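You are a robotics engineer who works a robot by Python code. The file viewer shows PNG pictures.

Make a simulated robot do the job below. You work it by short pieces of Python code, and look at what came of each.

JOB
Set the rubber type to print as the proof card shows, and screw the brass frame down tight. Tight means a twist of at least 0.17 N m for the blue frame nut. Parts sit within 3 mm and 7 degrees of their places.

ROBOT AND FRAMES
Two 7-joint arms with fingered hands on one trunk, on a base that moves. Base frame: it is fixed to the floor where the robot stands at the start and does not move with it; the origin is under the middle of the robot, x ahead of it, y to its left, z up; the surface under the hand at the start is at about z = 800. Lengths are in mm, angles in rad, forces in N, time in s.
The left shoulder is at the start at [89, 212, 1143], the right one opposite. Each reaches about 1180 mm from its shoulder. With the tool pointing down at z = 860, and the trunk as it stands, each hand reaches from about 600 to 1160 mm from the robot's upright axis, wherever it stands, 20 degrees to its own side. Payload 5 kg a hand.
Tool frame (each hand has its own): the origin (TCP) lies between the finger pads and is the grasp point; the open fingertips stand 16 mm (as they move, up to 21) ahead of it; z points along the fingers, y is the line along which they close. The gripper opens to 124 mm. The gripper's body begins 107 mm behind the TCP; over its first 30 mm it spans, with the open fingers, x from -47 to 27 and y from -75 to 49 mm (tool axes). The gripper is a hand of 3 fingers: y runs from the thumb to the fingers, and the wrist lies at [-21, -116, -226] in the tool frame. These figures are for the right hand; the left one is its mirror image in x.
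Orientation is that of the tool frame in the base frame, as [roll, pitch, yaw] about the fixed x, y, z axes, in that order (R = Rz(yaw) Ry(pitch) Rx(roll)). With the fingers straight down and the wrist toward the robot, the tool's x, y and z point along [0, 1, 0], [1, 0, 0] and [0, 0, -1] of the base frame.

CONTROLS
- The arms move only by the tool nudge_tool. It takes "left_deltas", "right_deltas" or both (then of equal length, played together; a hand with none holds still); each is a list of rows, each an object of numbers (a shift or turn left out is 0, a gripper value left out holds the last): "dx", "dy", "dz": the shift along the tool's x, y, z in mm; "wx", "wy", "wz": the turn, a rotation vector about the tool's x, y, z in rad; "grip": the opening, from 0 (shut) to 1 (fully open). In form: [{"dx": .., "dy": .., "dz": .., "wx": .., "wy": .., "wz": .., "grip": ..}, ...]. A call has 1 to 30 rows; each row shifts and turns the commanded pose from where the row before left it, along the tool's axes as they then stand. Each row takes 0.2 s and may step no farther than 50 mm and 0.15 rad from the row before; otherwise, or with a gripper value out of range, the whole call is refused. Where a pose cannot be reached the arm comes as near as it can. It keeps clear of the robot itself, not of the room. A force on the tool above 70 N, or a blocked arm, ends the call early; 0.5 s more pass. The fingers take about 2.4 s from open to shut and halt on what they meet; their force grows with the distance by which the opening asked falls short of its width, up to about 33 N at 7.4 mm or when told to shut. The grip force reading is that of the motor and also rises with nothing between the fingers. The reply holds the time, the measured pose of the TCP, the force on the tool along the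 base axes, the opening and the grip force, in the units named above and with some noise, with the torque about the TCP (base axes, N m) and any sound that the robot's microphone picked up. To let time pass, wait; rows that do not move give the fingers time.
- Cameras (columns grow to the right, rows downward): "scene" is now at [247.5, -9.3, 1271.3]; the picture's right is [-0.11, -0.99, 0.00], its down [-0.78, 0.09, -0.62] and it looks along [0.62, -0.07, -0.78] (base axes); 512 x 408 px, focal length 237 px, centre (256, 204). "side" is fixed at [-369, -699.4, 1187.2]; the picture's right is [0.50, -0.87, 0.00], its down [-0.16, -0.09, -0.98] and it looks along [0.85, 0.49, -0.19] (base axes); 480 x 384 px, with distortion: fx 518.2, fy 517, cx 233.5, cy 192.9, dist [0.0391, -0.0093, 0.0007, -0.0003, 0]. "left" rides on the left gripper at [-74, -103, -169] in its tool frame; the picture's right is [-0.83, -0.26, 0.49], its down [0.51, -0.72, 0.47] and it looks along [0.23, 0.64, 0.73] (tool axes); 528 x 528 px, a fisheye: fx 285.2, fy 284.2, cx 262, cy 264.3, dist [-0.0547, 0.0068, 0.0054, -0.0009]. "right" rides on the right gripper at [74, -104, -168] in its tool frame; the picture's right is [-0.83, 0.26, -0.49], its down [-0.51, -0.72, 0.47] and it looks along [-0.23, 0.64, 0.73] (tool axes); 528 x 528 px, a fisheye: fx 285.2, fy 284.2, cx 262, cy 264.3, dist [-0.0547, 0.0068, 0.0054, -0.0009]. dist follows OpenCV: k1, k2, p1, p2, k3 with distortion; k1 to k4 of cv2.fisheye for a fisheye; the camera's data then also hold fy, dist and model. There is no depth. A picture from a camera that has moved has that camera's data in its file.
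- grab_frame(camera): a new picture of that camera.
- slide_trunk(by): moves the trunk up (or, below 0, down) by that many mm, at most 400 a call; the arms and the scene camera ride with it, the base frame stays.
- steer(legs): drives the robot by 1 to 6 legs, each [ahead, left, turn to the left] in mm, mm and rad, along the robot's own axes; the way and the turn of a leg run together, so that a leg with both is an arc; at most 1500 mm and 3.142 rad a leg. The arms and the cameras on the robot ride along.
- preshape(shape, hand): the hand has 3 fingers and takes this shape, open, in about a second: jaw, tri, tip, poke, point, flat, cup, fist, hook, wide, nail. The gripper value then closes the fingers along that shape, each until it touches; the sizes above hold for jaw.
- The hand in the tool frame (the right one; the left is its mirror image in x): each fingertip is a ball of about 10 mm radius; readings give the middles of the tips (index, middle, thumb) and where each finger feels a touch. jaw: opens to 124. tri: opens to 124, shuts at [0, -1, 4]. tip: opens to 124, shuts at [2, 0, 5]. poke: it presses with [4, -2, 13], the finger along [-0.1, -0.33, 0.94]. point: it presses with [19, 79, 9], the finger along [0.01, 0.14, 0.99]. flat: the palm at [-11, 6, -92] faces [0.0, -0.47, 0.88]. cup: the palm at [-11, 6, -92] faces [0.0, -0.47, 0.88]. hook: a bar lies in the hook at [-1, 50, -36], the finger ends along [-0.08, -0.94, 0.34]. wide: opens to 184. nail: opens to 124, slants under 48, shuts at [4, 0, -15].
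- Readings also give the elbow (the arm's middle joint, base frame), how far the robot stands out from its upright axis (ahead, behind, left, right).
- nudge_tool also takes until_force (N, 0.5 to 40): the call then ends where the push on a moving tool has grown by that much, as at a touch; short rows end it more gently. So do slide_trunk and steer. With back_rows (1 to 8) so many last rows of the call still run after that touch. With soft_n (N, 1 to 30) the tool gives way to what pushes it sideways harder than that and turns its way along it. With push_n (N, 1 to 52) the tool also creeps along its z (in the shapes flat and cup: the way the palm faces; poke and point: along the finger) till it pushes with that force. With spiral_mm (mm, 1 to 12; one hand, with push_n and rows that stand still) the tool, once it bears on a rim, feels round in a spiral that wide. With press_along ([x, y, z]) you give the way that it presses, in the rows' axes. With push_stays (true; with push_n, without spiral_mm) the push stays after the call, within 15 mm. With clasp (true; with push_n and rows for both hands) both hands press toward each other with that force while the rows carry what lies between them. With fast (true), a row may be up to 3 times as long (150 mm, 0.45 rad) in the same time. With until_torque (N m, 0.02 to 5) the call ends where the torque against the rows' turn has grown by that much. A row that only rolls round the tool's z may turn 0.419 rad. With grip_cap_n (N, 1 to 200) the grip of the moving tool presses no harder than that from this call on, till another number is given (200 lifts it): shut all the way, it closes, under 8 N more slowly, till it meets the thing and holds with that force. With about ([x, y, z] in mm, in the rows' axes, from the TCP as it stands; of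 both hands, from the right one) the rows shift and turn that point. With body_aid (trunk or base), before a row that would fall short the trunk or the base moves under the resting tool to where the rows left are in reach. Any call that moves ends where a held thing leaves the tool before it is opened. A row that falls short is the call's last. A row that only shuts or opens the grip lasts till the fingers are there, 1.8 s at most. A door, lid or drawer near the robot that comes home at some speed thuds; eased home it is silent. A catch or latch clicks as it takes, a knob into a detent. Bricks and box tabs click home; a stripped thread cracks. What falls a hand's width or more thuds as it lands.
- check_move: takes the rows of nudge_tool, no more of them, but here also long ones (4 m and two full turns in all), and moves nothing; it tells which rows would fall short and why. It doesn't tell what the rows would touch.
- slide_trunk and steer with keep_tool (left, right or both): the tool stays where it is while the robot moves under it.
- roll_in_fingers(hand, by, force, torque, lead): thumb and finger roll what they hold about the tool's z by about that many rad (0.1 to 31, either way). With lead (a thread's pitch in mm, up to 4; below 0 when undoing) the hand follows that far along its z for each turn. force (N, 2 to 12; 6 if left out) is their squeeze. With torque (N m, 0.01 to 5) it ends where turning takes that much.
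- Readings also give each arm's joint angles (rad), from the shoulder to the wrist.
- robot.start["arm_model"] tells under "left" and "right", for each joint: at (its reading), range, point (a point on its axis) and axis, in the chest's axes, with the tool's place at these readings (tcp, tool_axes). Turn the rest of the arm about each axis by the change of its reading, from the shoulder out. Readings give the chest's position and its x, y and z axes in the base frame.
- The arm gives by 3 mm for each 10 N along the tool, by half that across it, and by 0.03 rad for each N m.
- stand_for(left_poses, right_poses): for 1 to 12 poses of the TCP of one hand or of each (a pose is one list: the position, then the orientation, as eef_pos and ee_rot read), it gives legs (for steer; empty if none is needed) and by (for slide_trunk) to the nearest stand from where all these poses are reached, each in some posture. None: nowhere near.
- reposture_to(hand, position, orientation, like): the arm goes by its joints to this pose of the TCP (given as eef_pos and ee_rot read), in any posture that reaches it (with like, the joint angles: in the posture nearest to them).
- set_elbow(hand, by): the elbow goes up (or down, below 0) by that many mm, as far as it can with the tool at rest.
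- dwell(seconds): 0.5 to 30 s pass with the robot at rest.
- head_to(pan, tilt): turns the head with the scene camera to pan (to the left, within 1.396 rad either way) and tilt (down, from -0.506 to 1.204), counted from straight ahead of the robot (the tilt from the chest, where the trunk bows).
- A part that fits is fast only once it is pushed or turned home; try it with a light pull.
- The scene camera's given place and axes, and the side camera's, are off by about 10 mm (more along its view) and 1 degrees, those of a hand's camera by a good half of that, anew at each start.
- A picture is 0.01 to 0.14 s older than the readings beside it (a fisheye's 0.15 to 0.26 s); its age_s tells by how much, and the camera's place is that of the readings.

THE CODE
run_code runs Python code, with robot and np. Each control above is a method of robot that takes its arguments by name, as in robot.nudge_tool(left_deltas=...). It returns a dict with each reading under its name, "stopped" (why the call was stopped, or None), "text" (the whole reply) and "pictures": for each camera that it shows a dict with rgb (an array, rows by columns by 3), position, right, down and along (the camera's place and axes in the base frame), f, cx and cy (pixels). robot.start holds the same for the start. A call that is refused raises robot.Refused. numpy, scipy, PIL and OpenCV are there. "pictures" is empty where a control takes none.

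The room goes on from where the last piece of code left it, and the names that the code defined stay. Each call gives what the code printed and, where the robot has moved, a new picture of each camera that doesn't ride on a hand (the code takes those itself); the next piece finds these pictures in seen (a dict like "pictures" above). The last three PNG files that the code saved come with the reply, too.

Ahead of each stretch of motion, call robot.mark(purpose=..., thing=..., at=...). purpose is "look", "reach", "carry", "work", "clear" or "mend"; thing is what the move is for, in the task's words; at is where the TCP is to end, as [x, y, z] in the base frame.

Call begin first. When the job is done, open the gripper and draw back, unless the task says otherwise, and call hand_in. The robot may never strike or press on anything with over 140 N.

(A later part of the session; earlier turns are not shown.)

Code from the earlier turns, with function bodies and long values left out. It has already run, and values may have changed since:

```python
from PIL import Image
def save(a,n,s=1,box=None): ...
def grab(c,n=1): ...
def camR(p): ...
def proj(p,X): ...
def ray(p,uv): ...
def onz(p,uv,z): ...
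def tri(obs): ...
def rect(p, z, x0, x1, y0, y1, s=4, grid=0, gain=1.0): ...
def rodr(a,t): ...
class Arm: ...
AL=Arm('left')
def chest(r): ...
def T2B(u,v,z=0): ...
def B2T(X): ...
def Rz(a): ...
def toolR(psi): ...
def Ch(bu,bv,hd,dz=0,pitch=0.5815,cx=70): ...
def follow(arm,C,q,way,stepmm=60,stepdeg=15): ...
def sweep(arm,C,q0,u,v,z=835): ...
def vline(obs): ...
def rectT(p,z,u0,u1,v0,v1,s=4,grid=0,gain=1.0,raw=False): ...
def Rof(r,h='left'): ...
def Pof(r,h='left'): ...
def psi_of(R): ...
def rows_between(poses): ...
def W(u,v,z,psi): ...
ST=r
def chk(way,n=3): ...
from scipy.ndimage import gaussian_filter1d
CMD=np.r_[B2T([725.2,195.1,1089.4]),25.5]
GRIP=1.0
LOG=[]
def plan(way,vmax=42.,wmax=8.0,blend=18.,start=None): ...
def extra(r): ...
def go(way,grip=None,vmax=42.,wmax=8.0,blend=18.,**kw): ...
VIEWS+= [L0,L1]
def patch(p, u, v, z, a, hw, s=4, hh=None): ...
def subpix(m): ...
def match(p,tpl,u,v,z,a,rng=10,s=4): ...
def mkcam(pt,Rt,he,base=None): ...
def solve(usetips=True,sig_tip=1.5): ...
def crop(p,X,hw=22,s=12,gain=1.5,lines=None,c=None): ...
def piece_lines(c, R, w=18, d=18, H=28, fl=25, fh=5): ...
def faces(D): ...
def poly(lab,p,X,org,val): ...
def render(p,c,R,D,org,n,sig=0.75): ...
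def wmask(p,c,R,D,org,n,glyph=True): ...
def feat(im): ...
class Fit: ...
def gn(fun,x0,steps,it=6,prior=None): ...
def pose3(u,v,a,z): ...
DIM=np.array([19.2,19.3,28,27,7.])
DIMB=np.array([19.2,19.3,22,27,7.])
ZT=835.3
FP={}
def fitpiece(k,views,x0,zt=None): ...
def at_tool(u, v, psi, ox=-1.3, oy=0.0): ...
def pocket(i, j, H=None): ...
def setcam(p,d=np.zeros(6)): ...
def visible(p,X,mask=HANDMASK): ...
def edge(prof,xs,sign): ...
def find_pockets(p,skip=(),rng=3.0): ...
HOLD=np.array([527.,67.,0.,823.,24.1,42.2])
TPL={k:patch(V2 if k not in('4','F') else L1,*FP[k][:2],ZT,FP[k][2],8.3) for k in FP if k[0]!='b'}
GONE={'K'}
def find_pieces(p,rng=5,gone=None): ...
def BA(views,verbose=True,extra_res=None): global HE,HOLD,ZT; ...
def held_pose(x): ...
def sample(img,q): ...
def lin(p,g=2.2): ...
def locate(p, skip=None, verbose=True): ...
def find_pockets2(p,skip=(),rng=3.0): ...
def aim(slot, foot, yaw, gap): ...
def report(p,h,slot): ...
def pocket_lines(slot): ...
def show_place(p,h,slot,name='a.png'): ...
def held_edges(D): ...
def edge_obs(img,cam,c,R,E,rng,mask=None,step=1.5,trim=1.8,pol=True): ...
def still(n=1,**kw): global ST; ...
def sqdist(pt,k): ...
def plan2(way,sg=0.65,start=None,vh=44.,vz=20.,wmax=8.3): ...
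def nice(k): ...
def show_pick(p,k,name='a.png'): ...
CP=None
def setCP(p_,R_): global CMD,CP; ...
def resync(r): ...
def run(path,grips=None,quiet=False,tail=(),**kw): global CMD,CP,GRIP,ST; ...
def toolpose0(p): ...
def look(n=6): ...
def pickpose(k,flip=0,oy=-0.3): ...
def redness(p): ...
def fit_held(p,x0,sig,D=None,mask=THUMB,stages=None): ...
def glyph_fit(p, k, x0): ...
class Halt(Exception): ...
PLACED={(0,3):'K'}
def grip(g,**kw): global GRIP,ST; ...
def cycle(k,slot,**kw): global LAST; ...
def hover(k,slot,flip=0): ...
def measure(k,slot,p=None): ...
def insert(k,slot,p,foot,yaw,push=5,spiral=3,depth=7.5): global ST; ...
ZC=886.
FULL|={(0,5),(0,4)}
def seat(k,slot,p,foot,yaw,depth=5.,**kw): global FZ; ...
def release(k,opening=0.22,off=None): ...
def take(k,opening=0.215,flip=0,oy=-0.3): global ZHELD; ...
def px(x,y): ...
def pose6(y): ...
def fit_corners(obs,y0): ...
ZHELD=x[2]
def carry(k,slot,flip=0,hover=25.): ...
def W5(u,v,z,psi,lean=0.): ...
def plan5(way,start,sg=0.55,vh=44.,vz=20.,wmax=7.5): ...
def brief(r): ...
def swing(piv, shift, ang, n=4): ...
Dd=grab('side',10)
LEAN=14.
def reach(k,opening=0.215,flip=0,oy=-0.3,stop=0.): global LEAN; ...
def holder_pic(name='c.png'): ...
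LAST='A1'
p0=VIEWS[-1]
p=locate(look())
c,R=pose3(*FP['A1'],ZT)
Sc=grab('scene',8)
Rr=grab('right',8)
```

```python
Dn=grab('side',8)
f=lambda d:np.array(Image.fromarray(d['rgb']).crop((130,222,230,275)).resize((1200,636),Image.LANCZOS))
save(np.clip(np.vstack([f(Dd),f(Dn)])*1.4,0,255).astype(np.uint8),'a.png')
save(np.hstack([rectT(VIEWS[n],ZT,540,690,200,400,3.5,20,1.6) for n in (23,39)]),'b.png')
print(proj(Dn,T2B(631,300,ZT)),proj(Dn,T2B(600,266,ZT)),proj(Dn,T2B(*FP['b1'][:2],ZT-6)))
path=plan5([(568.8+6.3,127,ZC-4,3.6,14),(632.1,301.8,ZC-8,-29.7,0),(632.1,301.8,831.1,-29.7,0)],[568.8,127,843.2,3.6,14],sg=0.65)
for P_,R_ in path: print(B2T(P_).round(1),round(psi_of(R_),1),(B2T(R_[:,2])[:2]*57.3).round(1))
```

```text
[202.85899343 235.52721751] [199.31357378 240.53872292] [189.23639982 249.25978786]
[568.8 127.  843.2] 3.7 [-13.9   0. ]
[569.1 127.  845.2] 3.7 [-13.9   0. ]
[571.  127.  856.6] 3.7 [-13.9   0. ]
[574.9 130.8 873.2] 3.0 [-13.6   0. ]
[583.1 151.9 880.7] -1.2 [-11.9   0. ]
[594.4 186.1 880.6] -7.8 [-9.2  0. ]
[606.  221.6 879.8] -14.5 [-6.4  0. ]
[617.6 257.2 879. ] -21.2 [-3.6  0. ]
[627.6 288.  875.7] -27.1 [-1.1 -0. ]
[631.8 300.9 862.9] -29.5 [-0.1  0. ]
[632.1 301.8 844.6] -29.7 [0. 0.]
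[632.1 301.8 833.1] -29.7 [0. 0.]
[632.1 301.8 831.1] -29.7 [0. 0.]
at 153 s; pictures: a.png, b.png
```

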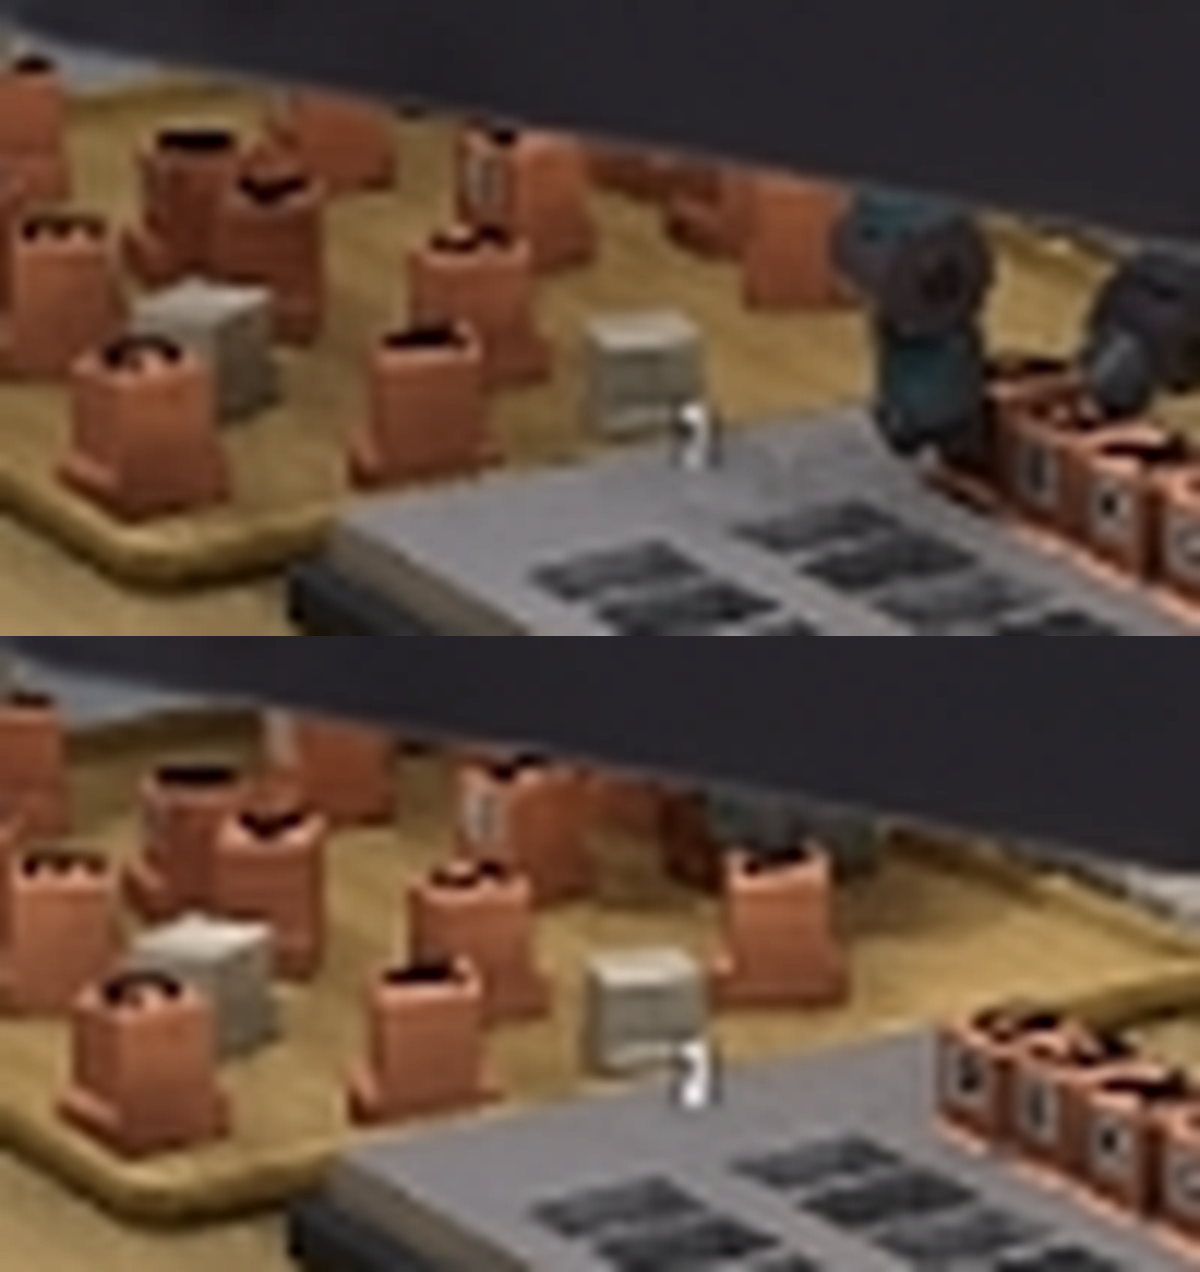

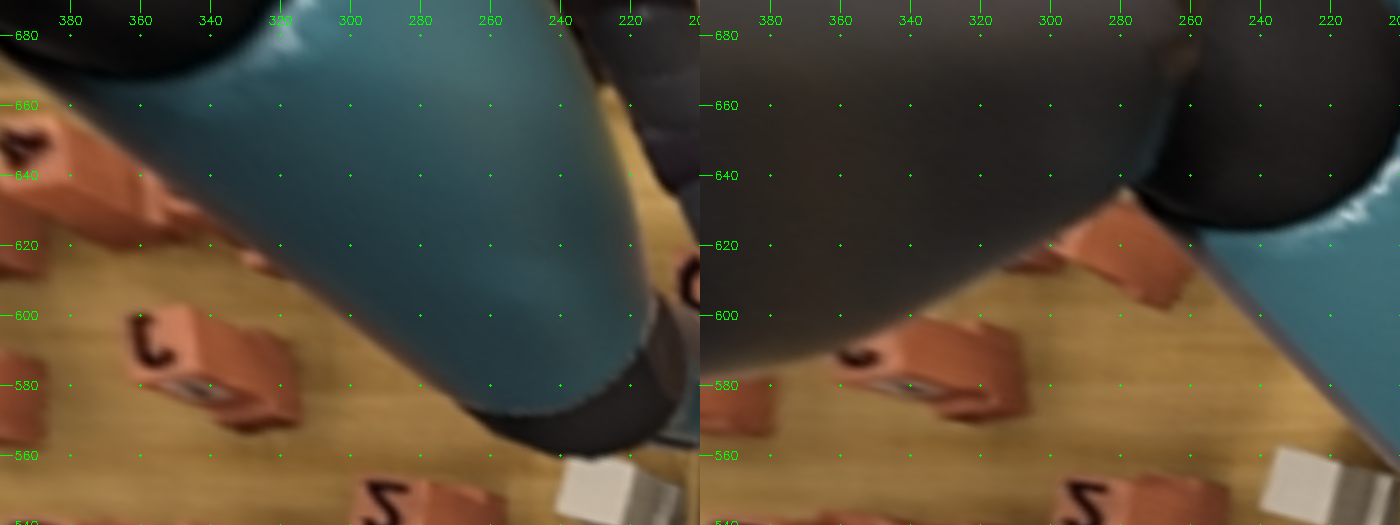

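```python
def travel(goal,zc=None,delay=3,vh=45.,wmax=8.3,ramp=3):
    zc=ZC if zc is None else zc
    a=CMD.copy(); g=np.array(goal,float); d=g-a
    n=max(np.hypot(d[0],d[1])/vh,abs(d[3])/wmax,0.01); 
    if n<ramp: ramp=max(int(np.ceil(np.sqrt(n*ramp))),1); m=0
    else: m=int(np.ceil(n-ramp))
    v=np.r_[(np.arange(ramp)+.5)/ramp,np.ones(m),(np.arange(ramp)[::-1]+.5)/ramp]; s=np.r_[np.zeros(delay+1),np.cumsum(v)/v.sum(),1.]
    N=len(s)-1; rise=np.r_[0,5,16,31,44,53,58,60*np.ones(N)][:N+1]; fall=np.r_[0,3,10,20,30,40*np.ones(N)][:N+1][::-1]
    z=np.minimum(np.minimum(a[2]+rise,zc),g[2]+fall); z[0]=a[2]; z[-1]=g[2]
    path=a+s[:,None]*d; path[:,2]=z
    return path
def see_piece(k,p,rng=8):
    u,v,a=FP[k]
    if k[0]=='b': return None
    best=max(((match(p,TPL[k],u,v,ZT,a+da,rng),da) for da in (0,)),key=lambda x:x[0][2])
    return np.array(best[0])
def take(k,opening=0.23,flip=0,oy=-0.3,zc=None):
    t=pickpose(k,flip,oy); robot.mark(purpose='reach',thing=nice(k),at=list(T2B(*t[:3])))
    up=t.copy(); up[2]=ZT+26
    r=run(travel(up,zc or ZC-6,2),{3:opening} if abs(opening-GRIP)>0.012 else None)
    if r['stopped']: raise Halt('reach stopped')
    return lower(k,flip,oy)
def lower(k,flip=0,oy=-0.3):
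    global ZHELD,LAST
    r=ST; t=pickpose(k,flip,oy)
    p=look(4); clear=p['f32'][300:420,300:420].std()>12
    if clear: locate(p,verbose=False)
    else: VIEWS.pop(); setcam(p)
    ok=clear and len(p['obs'])+len(p['pk'])>=3
    pt=p['tool'][0] if ok else (CP[0]+2*Pof(r))/3
    e=B2T(pt-CP[0]); print('  camera',('ok' if ok else 'blind'),'true-cmd',e.round(1))
    D=DIMB if k[0]=='b' else DIM; c,R=pose3(*FP[k],ZT-(DIM[2]-D[2]))
    if clear: save(crop(p,None,70,6,1.7,piece_lines(c,R,*D)[:1],c=(280,335)),'d.png')
    if np.abs(e).max()>5: raise Halt('off above the piece')
    setCP(CP[0]+0.8*(pt-CP[0]),CP[1]); c0=CMD.copy(); dz=c0[2]-t[2]
    path=[c0]+[np.r_[t[:2],c0[2]-dz*f,t[3]] for f in (0.12,0.36,0.62,0.84,0.96,1.0)]
    r=run(path,tail=[dict(grip=0.)],grip_cap_n=12)
    tc=r.get('left_touch'); GONE.add(k); LAST=k
    if r['stopped'] or not tc or tc[0] is None or tc[2] is None or not 17.5<tc[0][1]-tc[2][1]<22.7: raise Halt('bad grip')
    p=look(3)
    if p['f32'][300:420,300:420].std()>12: locate(p,verbose=False)
    else: VIEWS.pop(); setcam(p); p['obs']={}; p['pk']={}
    z=p['tool'][0][2] if len(p['obs'])+len(p['pk'])>=3 else (CP[0][2]+Pof(r)[2])/2
    ZHELD=z-c[2]; print('  ZHELD %.1f'%ZHELD)
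def carry(k,slot,flip=0,hover=27.):
    tg=aim(slot,[-2,0.3,27.7+ZHELD-(6 if k[0]=='b' else 0)],4.6,hover); tg[3]+=flip
    robot.mark(purpose='carry',thing=nice(k),at=list(T2B(tg[0],tg[1],843)))
    return run(travel(tg,ZC,3))
k='A1'; GONE.discard(k); p=VIEWS[-1]
x=np.array([601,266.,-25])
for rep in range(3):
    f=Fit(p,*pose3(*x,ZT),DIM,True); x,e,sd=gn(lambda y,upd:f.res(*pose3(*y,ZT),DIM,upd),x,[.25,.25,1],5)
print(x,e,match(p,TPL[k],*x[:2],ZT,x[2],4)); FP[k]=x
t=pickpose(k); robot.mark(purpose='mend',thing=nice(k),at=list(T2B(*t[:3])))
up=t.copy(); up[2]=ZT+26
run(travel(up,ZT+28,2),{1:0.23})
lower(k)
holder_pic()
PM=hover(k,(0,1))
```

```text
[601.33370741 264.27694142 -28.01378165] 0.012861968443038729 (np.float64(601.7779485687317), np.float64(264.39383188090613), np.float32(0.96064407))
t 154.5 meas [602.5 265.1 855.8] psi -24.5 tilt [ 0.  -0.1] | cmd [602.2 265.5 857.3 -24.5] | F [ 0.2 -0.1  0.6] gap 28.4 gf 0.1 elbow [ 161.  595. 1162.] stop  {}
  camera ok true-cmd [-1.4  0.1 -1. ]
t 157.3 meas [602.9 264.3 829.6] psi -24.5 tilt [-0.1 -0.1] | cmd [602.2 265.5 831.1 -24.5] | F [-0.3 -0.1  0.7] gap 16.3 gf 11.9 elbow [ 162.  594. 1152.] stop  {'left_touch': [[-2.2, 10.0, 4.5], None, [0.0, -9.7, 2.9]]}
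code22:20: RuntimeWarning: invalid value encountered in scalar divide
  return (w*xs[lo:hi]).sum()/w.sum(),g[i]
  ZHELD -2.0
t 160.2 meas [569.2  31.  872.1] psi 4.3 tilt [ 0.2 -0.2] | cmd [567.4  31.4 872.6   4.3] | F [0.4 0.4 0.6] gap 16.6 gf 12.2 elbow [ 312.  460. 1172.] stop  {'left_touch': [[-3.4, 11.3, 5.3], None, [-1.1, -9.2, 3.4]]}
located by 12 pockets 0 pieces: true-cmd [ 0.25  0.63  0.21 -0.18] meas-cmd [ 1.9 -0.5 -0.5] rms 0.03
held [-1.51  1.31 -2.05  2.44  0.93  5.05] foot [-1.01  0.15 25.62] med 0.16 | foot-pocket [ 0.05  1.56 27.25] yaw -0.6 lean [ 2.4 -0.8]
  glyph [-0.3  2.   4.9] 0.98
at 160 s; pictures: scene, side, d.png, c.png, a.png
```

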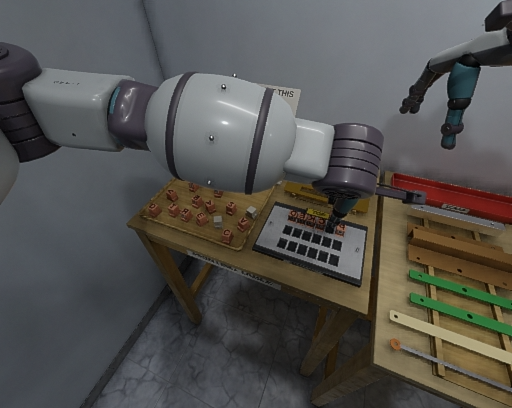

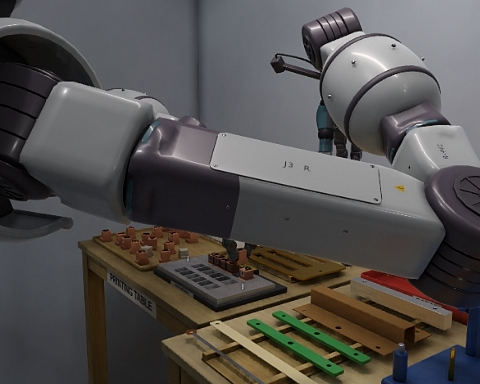

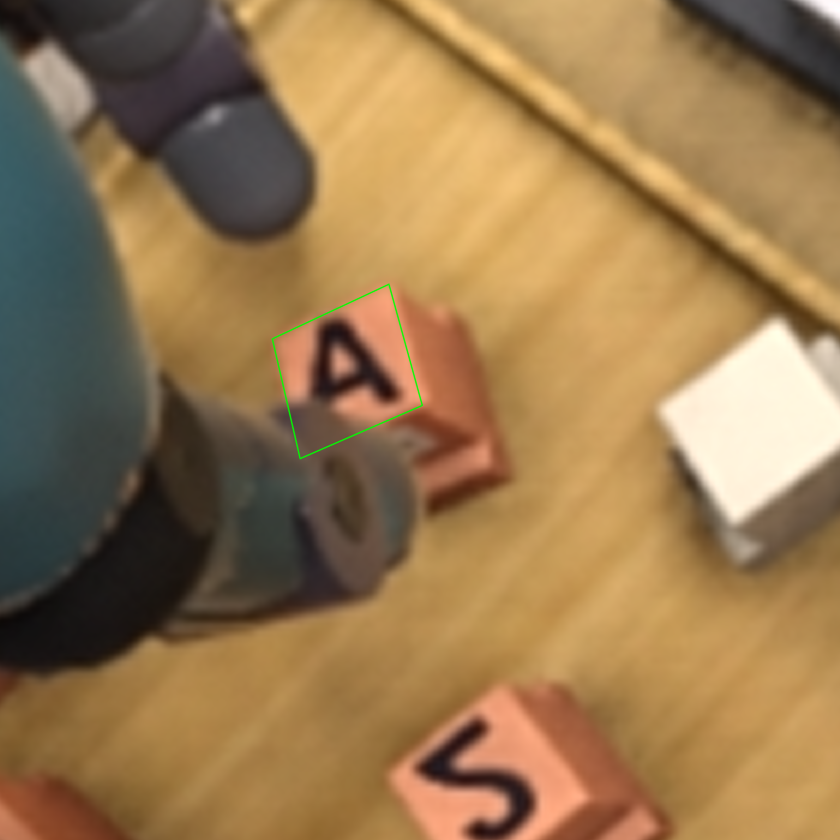

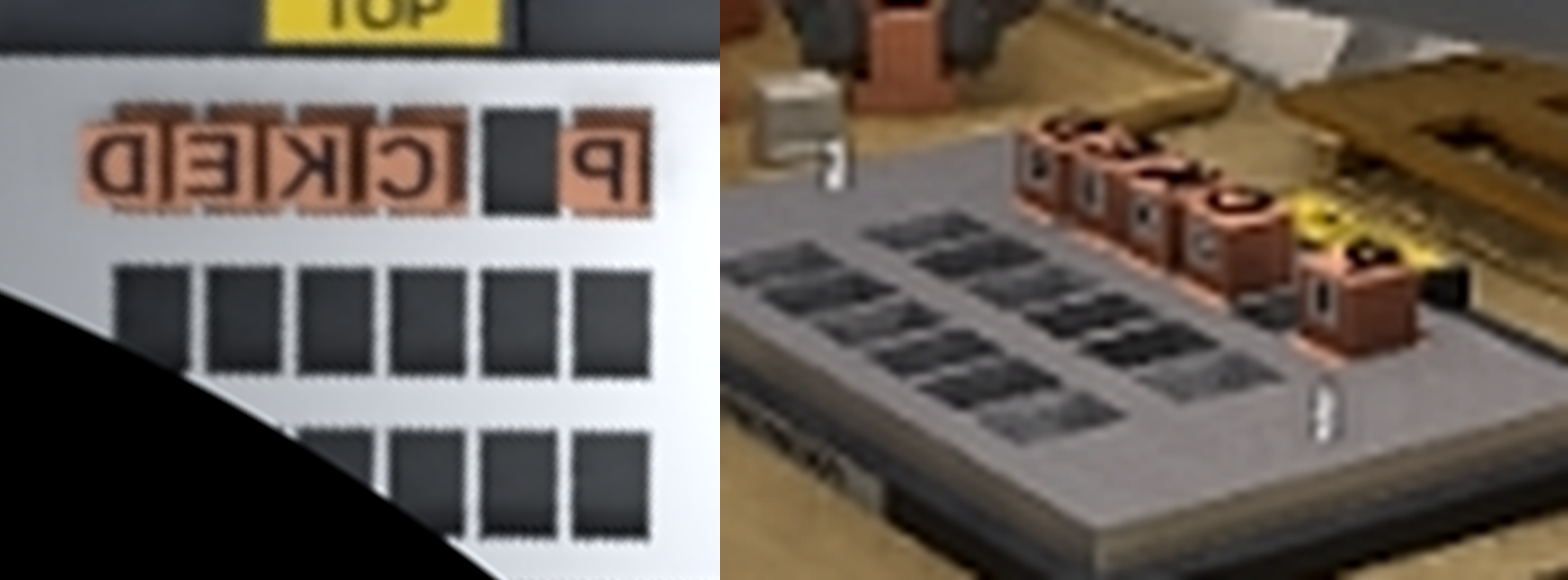

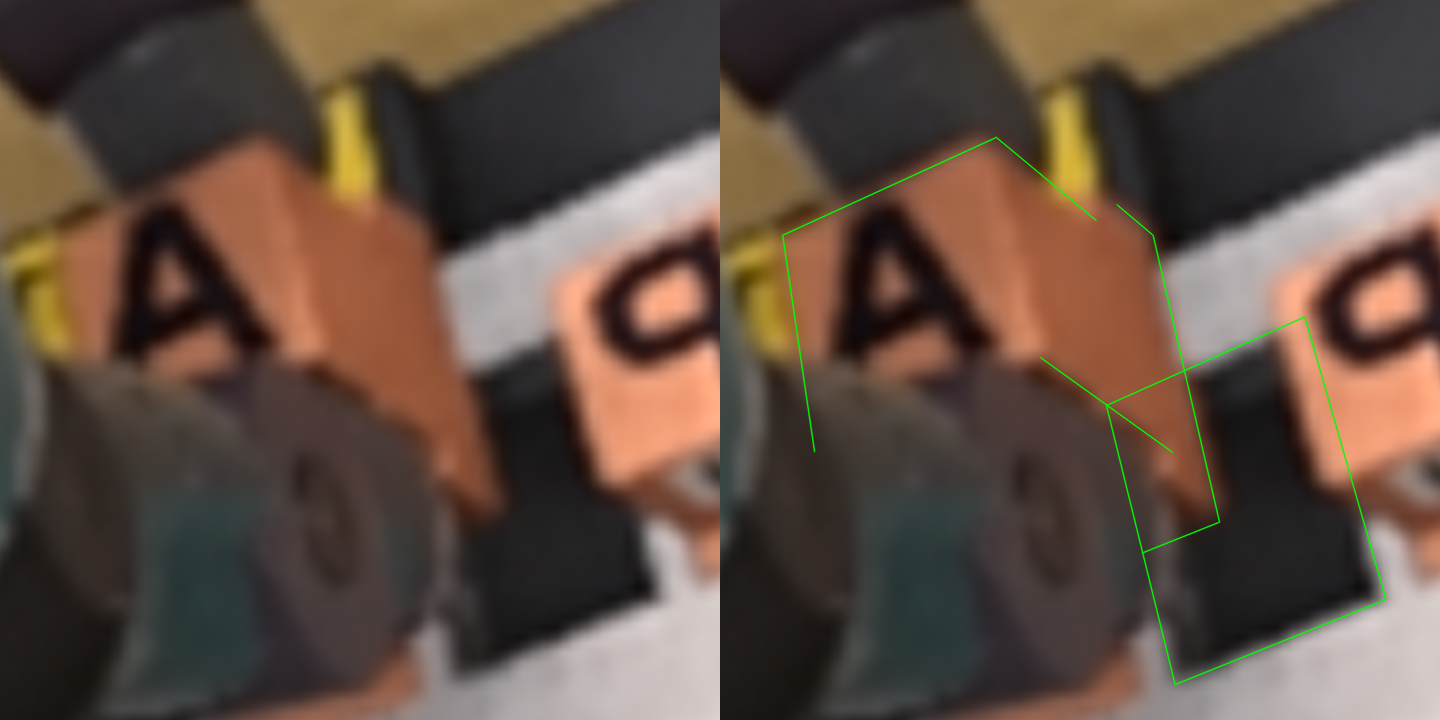

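```python
def edge(prof,xs,sign):
    g=np.gradient(gaussian_filter1d(prof,1.0))*sign; i=g.argmax()
    if i<2 or i>len(g)-3 or g[i]<=0: return None
    lo=max(i-5,0); hi=min(i+6,len(g)); w=np.clip(g[lo:hi]-0.35*g[i],0,None)
    return (w*xs[lo:hi]).sum()/w.sum(),g[i]
seat('A1',(0,1),PM[0],PM[1]+[0,0.4,0],PM[2])
release('A1')
p=locate(look()); save(crop(p,None,70,6,1.6,c=(275,322)),'b.png')
def precheck(path):
    rows=rows_between([CP]+[W(*w) for w in path[2::2]]+[W(*path[-1])]); t=robot.check_move(left_deltas=rows)['text']
    if not t.startswith('every row'): raise Halt(t)
t=pickpose('C2'); t[2]=ZT+26; precheck(travel(t,ZC-6,2))
take('C2')
holder_pic()
```

```text
t 162.5 meas [569.3  30.  839.4] psi 4.8 tilt [-0.2 -0.4] | cmd [567.   30.  840.5   4.7] | F [0.1 0.6 1. ] gap 16.7 gf 11.9 elbow [ 319.  455. 1155.] stop 
   straight in took 2.3 s, went None touch [[-1.2, 11.1, 4.5], None, [-0.9, -9.7, 3.4]] {}
  foot by vision [-0.6 -0.3 -4.6] n 7 0
  grip gap 26.4 gf 0.1 touch None tips [[-1.6, 22.4, 4.6], [0.9, -23.7, 3.5]] F [0.6, -1.3, 0.3]
  released gap 26.4 touch None [[-1.6, 22.4, 4.6], [0.9, -23.7, 3.5]] [0.6, -1.3, 0.3]
located by 7 pockets 0 pieces: true-cmd [-1.34 -0.27 -1.09  0.07] meas-cmd [-0.1 -1.5 -0.2] rms 0.04
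t 170.0 meas [457.  254.6 858.1] psi -173.2 tilt [-0.4 -0. ] | cmd [ 456.   256.   857.3 -173.2] | F [-0.6  0.7  1.4] gap 27.0 gf 0.1 elbow [ 246.  531. 1158.] stop  {}
  camera ok true-cmd [ 1.7 -3.7  1.6]
t 172.5 meas [456.  256.6 830.2] psi -173.1 tilt [-0.3 -0. ] | cmd [ 456.   256.   831.1 -173.2] | F [0.4 0.2 0.9] gap 13.7 gf 12.3 elbow [ 246.  534. 1148.] stop  {'left_touch': [[-2.3, 9.3, 4.8], None, [-1.2, -11.2, 3.3]]}
  ZHELD -2.2
at 173 s; pictures: scene, side, b.png, d.png, c.png
```

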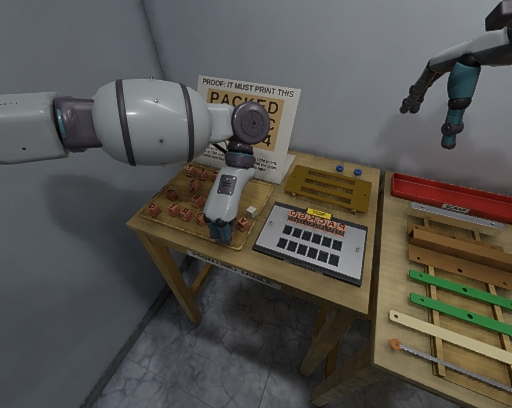

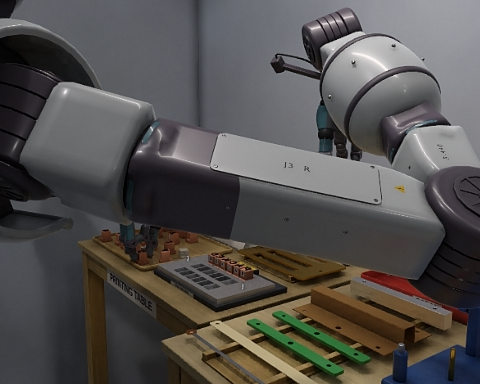

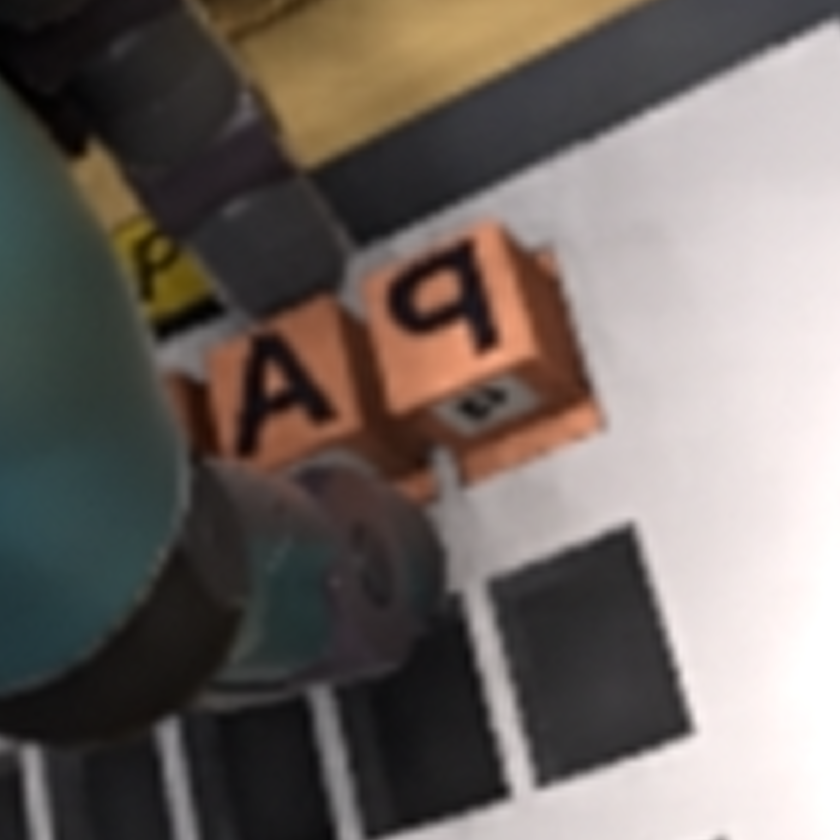

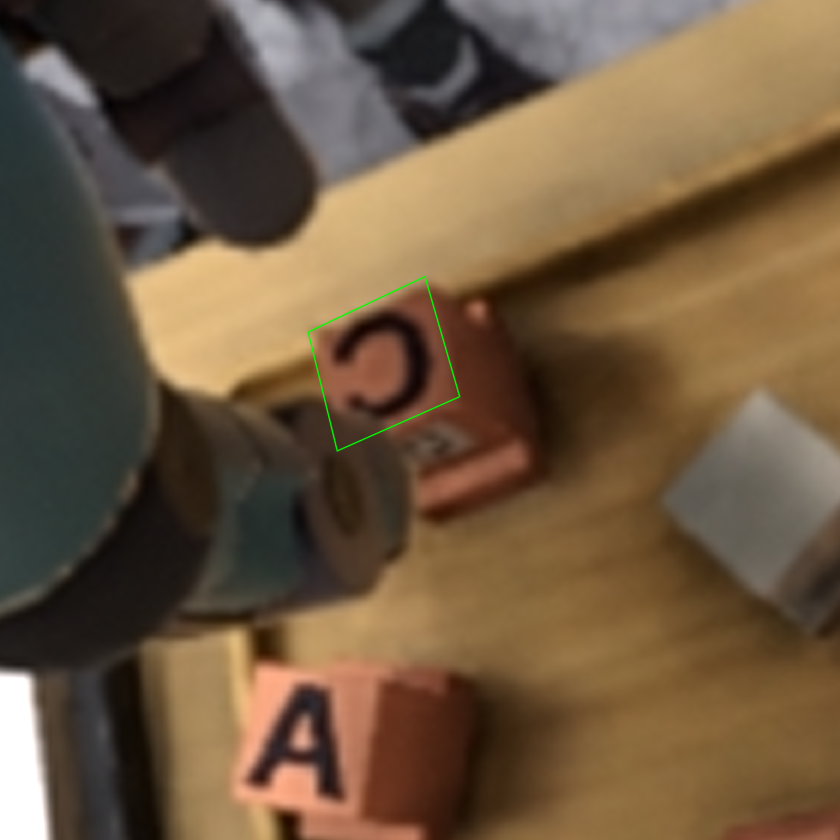

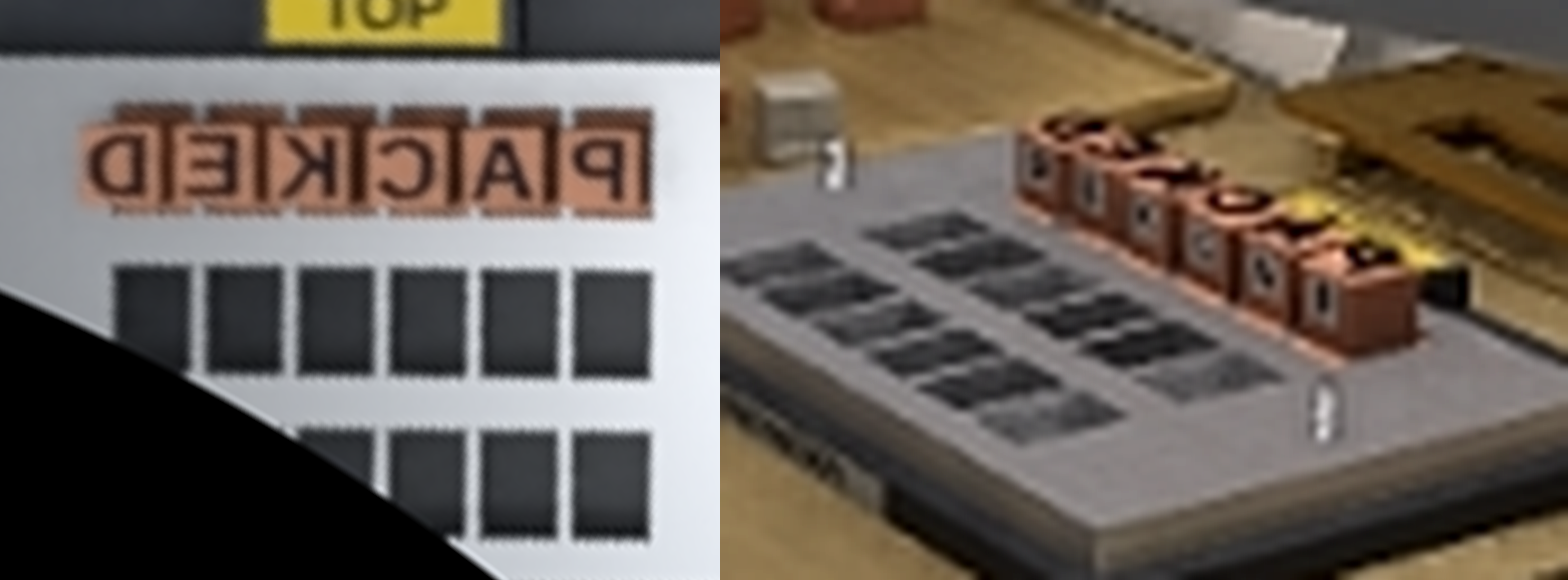

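```python
def pickpose(k,flip=0,oy=-0.3):
    u,v,a=FP[k]; psi=a+3.5+flip
    z=ZT+0.7-(6.8 if k[0]=='b' else 0)
    return np.r_[at_tool(u,v,psi,-1.5,oy),z,psi]
def release(k,opening=0.2):
    robot.mark(purpose='clear',thing=nice(k),at=list(T2B(CMD[0],CMD[1],ZC)))
    up=max(-4.5-FZ,0)
    if up>1.2: r=run([CMD,CMD+[0,0,up,0]],tail=[dict(grip=opening)],quiet=True)
    else: r=grip(opening)
    print('  released gap',r['left_finger_gap'],'touch',r.get('left_touch'),r['left_fingertips'][::2],r['left_contact_force'])
    p=locate(look(4),verbose=False); save(crop(p,None,70,6,1.6,c=(275,322)),'b.png')
    y=(p['tool'][1].T@(T2B(*pocket(*[s for s in PLACED if PLACED[s]==k][0]))+[0,0,20]-p['tool'][0]))
    ft=r['left_fingertips']; ci=ft[0][1]-7.6-(y[1]+10); ct=(y[1]-10)-(ft[2][1]+8.8)
    print('  seated top in tool',y.round(1),'clearance index %.1f thumb %.1f behind %.1f'%(ci,ct,y[1]+32-(ft[0][1]+9.9+0.65*(ft[0][2]-y[2]))))
    if r.get('left_touch') and any(t is not None and abs(t[1])<22 for t in r['left_touch']): raise Halt('still touching')
    return ci,ct
PM=hover('C2',(1,5))
seat('C2',(1,5),*PM,depth=4.5)
print(release('C2'))
Dd=grab('side',8); save(Dd['rgb'],'c.png',14,(180,235,260,290))
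```

```text
t 178.8 meas [526.1 128.7 869.8] psi 4.3 tilt [-0.3  0. ] | cmd [525.8 127.5 872.5   4.3] | F [-0.5  0.4  0.2] gap 13.4 gf 12.1 elbow [ 242.  514. 1263.] stop  {'left_touch': [[-2.2, 9.1, 5.5], None, [-1.8, -10.6, 4.4]]}
located by 11 pockets 2 pieces: true-cmd [-1.52  2.59 -3.6   0.04] meas-cmd [ 0.3  1.3 -2.7] rms 0.07
held [-2.64 -0.74 -1.85  1.69 -1.48  5.03] foot [-3.32 -1.59 25.83] med 0.16 | foot-pocket [-3.37  1.09 23.13] yaw -0.4 lean [1.8 1.6]
  glyph [-2.7  0.   7.3] 0.9
t 192.8 meas [529.7 125.6 839.1] psi 5.2 tilt [ 0.7 -0.5] | cmd [529.7 125.6 839.1   5.2] | F [-0.1  0.6  0.4] gap 14.3 gf 11.9 elbow [ 248.  518. 1226.] stop stopped in row 1 (left hand): it sank and bears again, or is held from two 
   rim at 2.7, spiral took 14.0 s, went [-0.1, -3.2, -8.2] touch [[-1.5, 9.2, 6.5], None, [-0.8, -11.9, 3.2]] {}
  foot by vision [ 0.4 -2.2 -7.2] n 8 1
  released gap 24.4 touch [[-2.8, 31.5, 1.3], None, None] [[-2.0, 19.4, 5.7], [-0.3, -23.6, 2.7]] [-2.6, 1.4, 2.2]
  seated top in tool [-0.7 -0.9  1.8] clearance index 2.7 thumb 3.9 behind -0.7
(np.float64(2.6864525405234705), np.float64(3.913547459476529))
at 194 s; pictures: scene, side, a.png, b.png, c.png
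```

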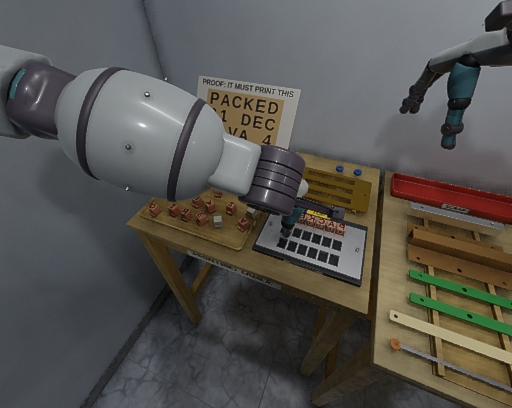

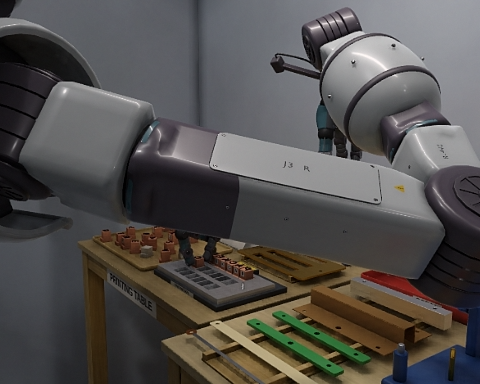

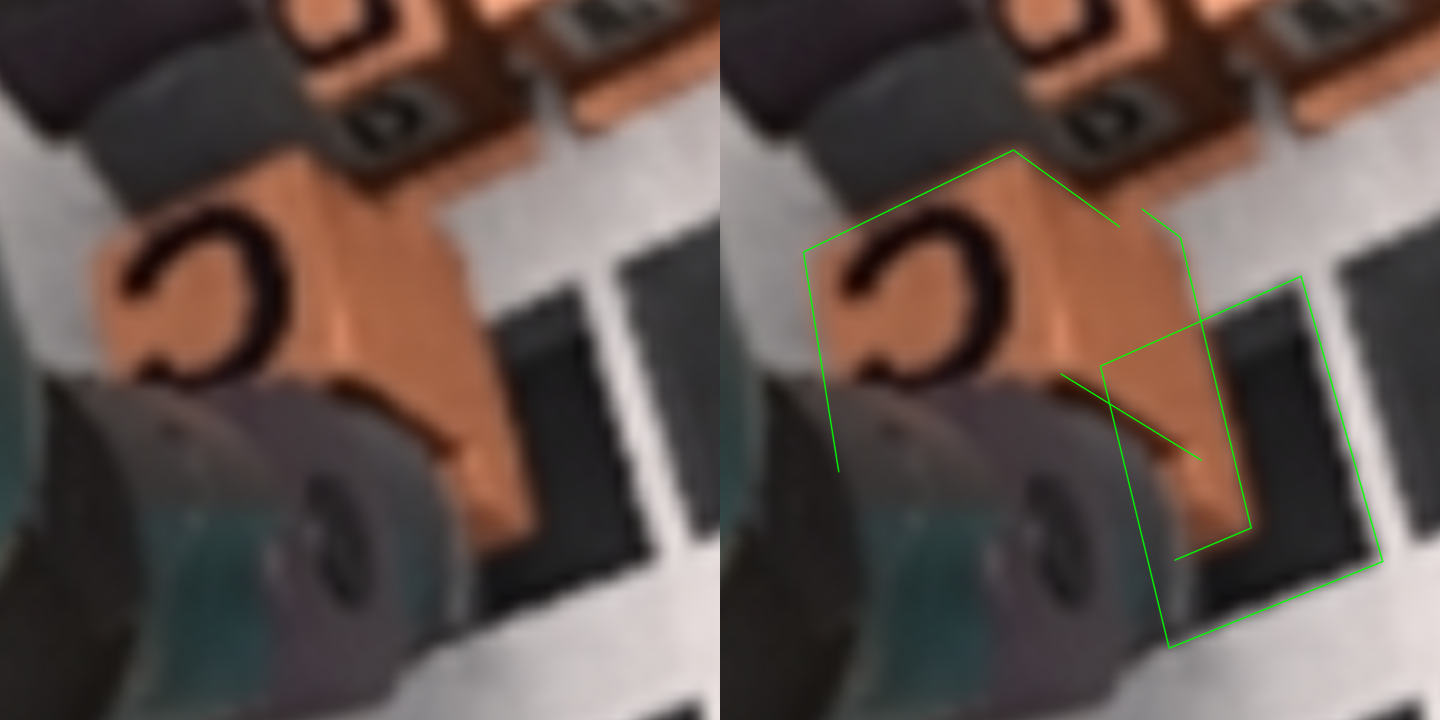

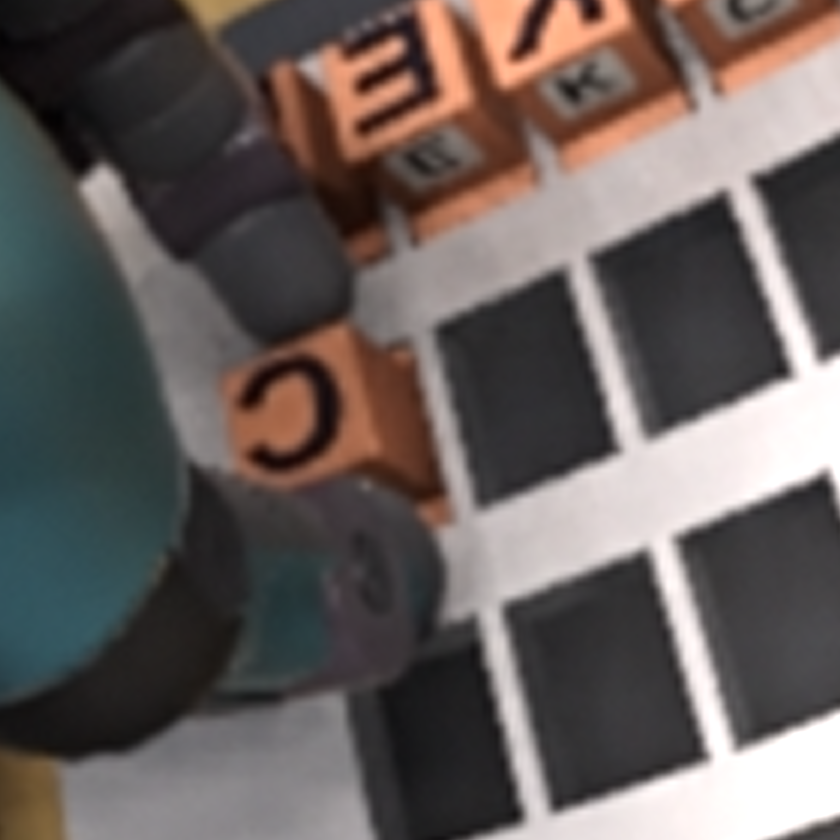

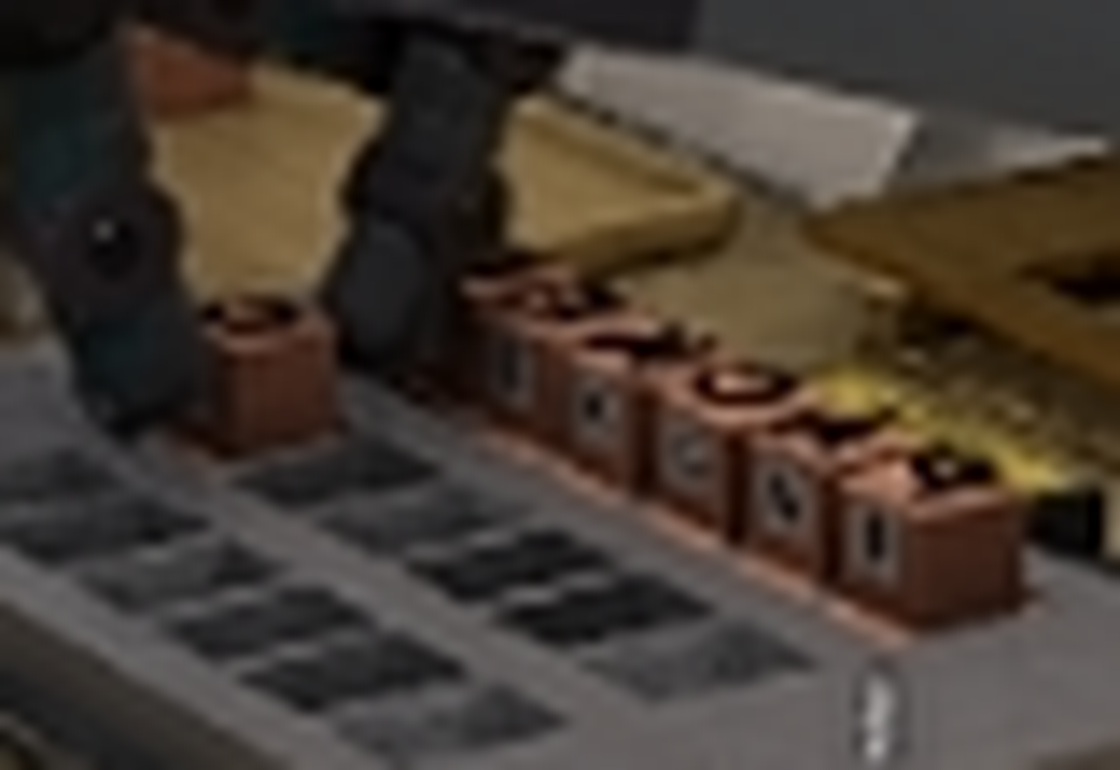

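```python
print(ST['left_joint angles'],AL.margin(np.array(ST['left_joint angles'])).round(2))
BACK=1.3
def take(k,opening=0.23,flip=0,oy=-0.3,zc=None):
    global BACK
    t=pickpose(k,flip,oy); robot.mark(purpose='reach',thing=nice(k),at=list(T2B(*t[:3])))
    up=t.copy(); up[2]=ZT+26
    path=travel(up,zc or ZC-6,2)
    path[1:4,0]-=BACK; BACK=0.
    path=np.vstack([path[:1],path[:1]+(path[1]-path[0])*[1,1,0.4,1],path[1:2]+[0,0,2.5,0],path[2:]])
    if abs(up[3])>100: precheck(path)
    r=run(path,{4:opening} if abs(opening-GRIP)>0.012 else None)
    print('  joints',r['left_joint angles'],'margin %.2f'%AL.margin(np.array(r['left_joint angles'])).min())
    if r['stopped']: raise Halt('reach stopped')
    return lower(k,flip,oy)
def lower(k,flip=0,oy=-0.3):
    global ZHELD,LAST,EOFF
    r=ST; t=pickpose(k,flip,oy)
    p=look(4); clear=p['f32'][300:420,300:420].std()>12
    if clear: locate(p,verbose=False)
    else: VIEWS.pop(); setcam(p)
    ok=clear and len(p['obs'])+len(p['pk'])>=3
    pt=p['tool'][0] if ok else (CP[0]+2*Pof(r))/3
    e=B2T(pt-CP[0]); print('  camera',('ok' if ok else 'blind'),'true-cmd',e.round(1))
    D=DIMB if k[0]=='b' else DIM; c,R=pose3(*FP[k],ZT-(DIM[2]-D[2]))
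    if clear: save(crop(p,None,70,6,1.7,piece_lines(c,R,*D)[:1],c=(280,335)),'d.png')
    if np.abs(e).max()>5.5: raise Halt('off above the piece')
    t[:3]-=e*[0.8,0.8,0.6]; c0=CMD.copy(); dz=c0[2]-t[2]
    path=[c0]+[np.r_[t[:2],c0[2]-dz*f,t[3]] for f in (0.1,0.33,0.6,0.83,0.96,1.0)]
    r=run(path,tail=[dict(grip=0.)],grip_cap_n=12)
    tc=r.get('left_touch'); GONE.add(k); LAST=k
    if r['stopped'] or not tc or tc[0] is None or tc[2] is None or not 17.5<tc[0][1]-tc[2][1]<22.7: raise Halt('bad grip')
    p=look(3)
    if p['f32'][300:420,300:420].std()>12: locate(p,verbose=False)
    else: VIEWS.pop(); setcam(p); p['obs']={}; p['pk']={}
    z=p['tool'][0][2] if len(p['obs'])+len(p['pk'])>=3 else (CP[0][2]+Pof(r)[2])/2
    ZHELD=z-c[2]; print('  ZHELD %.1f'%ZHELD)
def insert(k,slot,p,foot,yaw,push=5,spiral=3,depth=4.):
    global ST
    tg=aim(slot,foot,yaw,0)
    err=p['true']-p['cmd']; tg[:3]-=err[:3]*[0.95,0.95,0.9]+[-0.5,-0.1,0]
    z0=CMD[2]-tg[2]; c0=CMD.copy(); path=[c0]
    hs=list(np.linspace(z0,3.5,6)[1:])+[1.5,-0.2,-1.8,-depth]
    for i,hh in enumerate(hs):
        f=min((i+1)/2,1); w=c0+(tg-c0)*f; w[2]=tg[2]+hh; path.append(w)
    t0=ST['t']
    r=run(path,quiet=True,until_force=3)
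    fz=CMD[2]-tg[2]; how='straight in'
    if r['stopped'] and fz>6: print(brief(r)); raise Halt('touch high above the rim')
    if r['stopped']:
        robot.mark(purpose='work',thing=nice(k),at=list(T2B(tg[0],tg[1],tg[2]-8.5)))
        how='rim at %.1f, spiral'%fz
        r=still(1,push_n=push,spiral_mm=spiral); resync(r)
        LOG.append((CMD.copy(),{k:v for k,v in r.items() if k!='pictures'}))
    w=r.get('the left tool went since the first touch')
    print(brief(r)); print('  ',how,'took %.1f s, went'%(r['t']-t0),None if w is None else B2T(w).round(1),'touch',r.get('left_touch'),{k:v for k,v in r.items() if 'sound' in k})
    return r
def seat(k,slot,p,foot,yaw,depth=4.,**kw):
    global FZ
    r=insert(k,slot,p,foot,yaw,depth=depth,**kw)
    q=locate(look(4),verbose=False); fz=q['true'][2]-foot[2]-HOLD[3]; FZ=fz
    off=B2T(q['tool'][0]+q['tool'][1]@np.array([foot[0],foot[1],foot[2]]))-pocket(*slot)
    print('  foot by vision',off.round(1),'true-cmd',(q['true']-q['cmd']).round(1),'n',len(q['pk']),len(q['obs']))
    save(crop(q,None,70,6,1.6,c=(275,322)),'b.png')
    if fz>-2.5: raise Halt('not seated')
    FULL.add(slot); PLACED[slot]=k
    return off
def release(k,opening=0.2):
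    global BACK
    robot.mark(purpose='clear',thing=nice(k),at=list(T2B(CMD[0],CMD[1],ZC)))
    up=max(-3.7-FZ,0)
    if up>1.5: r=run([CMD,CMD+[0,0,up+0.3,0]],tail=[dict(grip=opening)],quiet=True)
    else: r=grip(opening)
    print('  released gap',r['left_finger_gap'],'touch',r.get('left_touch'),r['left_fingertips'][::2],r['left_contact_force'])
    p=locate(look(4),verbose=False); save(crop(p,None,70,6,1.6,c=(275,322)),'b.png')
    y=(p['tool'][1].T@(T2B(*pocket(*[s for s in PLACED if PLACED[s]==k][0]))+[0,0,20]-p['tool'][0]))
    ft=r['left_fingertips']; ci=ft[0][1]-7.6-(y[1]+10); ct=(y[1]-10)-(ft[2][1]+8.8); cb=y[1]+32-(ft[0][1]+9.9+0.65*(ft[0][2]-y[2]))
    BACK=float(np.clip((ci-ct)/2,-1.5,1.5))
    print('  seated top in tool',y.round(1),'clearance index %.1f thumb %.1f behind %.1f'%(ci,ct,cb))
    if r.get('left_touch') and any(t is not None and abs(t[1])<22 for t in r['left_touch']): raise Halt('still touching')
take('E2',0.22)
holder_pic()
PM=hover('E2',(1,4))
```

```text
[2.367, 0.417, -1.984, 2.168, 0.857, -1.148, 1.639] [0.6  0.82 0.58 0.35 2.01 0.86 1.36]
t 201.8 meas [480.3 345.9 858.4] psi -203.6 tilt [0.3 0.1] | cmd [ 480.1  344.4  857.3 -203.7] | F [ 0.   0.1 -1.1] gap 27.6 gf 0.1 elbow [ 239.  538. 1209.] stop  {}
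  joints [2.32, 0.473, -1.939, 1.698, 1.888, -1.88, -2.819] margin 0.13
  camera ok true-cmd [-0.7 -2.2  2.6]
t 204.4 meas [481.4 347.6 832.1] psi -203.6 tilt [0.3 0.1] | cmd [ 480.7  346.2  830.5 -203.7] | F [0.5 0.7 0. ] gap 17.1 gf 12.2 elbow [ 241.  533. 1197.] stop  {'left_touch': [[-2.1, 9.6, 4.9], None, [-0.3, -11.1, 2.9]]}
  ZHELD 0.0
t 212.1 meas [526.3 103.7 874.2] psi 4.4 tilt [0.1 0.5] | cmd [525.7 103.5 874.7   4.3] | F [-0.4  0.3 -0.9] gap 15.8 gf 11.7 elbow [ 266.  480. 1298.] stop  {'left_touch': [[-2.3, 8.7, 4.8], None, [-0.9, -11.3, 2.4]]}
located by 10 pockets 1 pieces: true-cmd [-0.42  0.78 -0.22  0.31] meas-cmd [ 0.6  0.2 -0.5] rms 0.06
held [-1.13  0.26  0.09  2.45 -2.44  4.22] foot [-2.27 -0.97 27.74] med 0.17 | foot-pocket [-1.63  0.53 26.74] yaw 0.6 lean [2.3 2.3]
  glyph [-1.4  0.9  2.9] 0.89
at 212 s; pictures: scene, side, d.png, c.png, a.png
```

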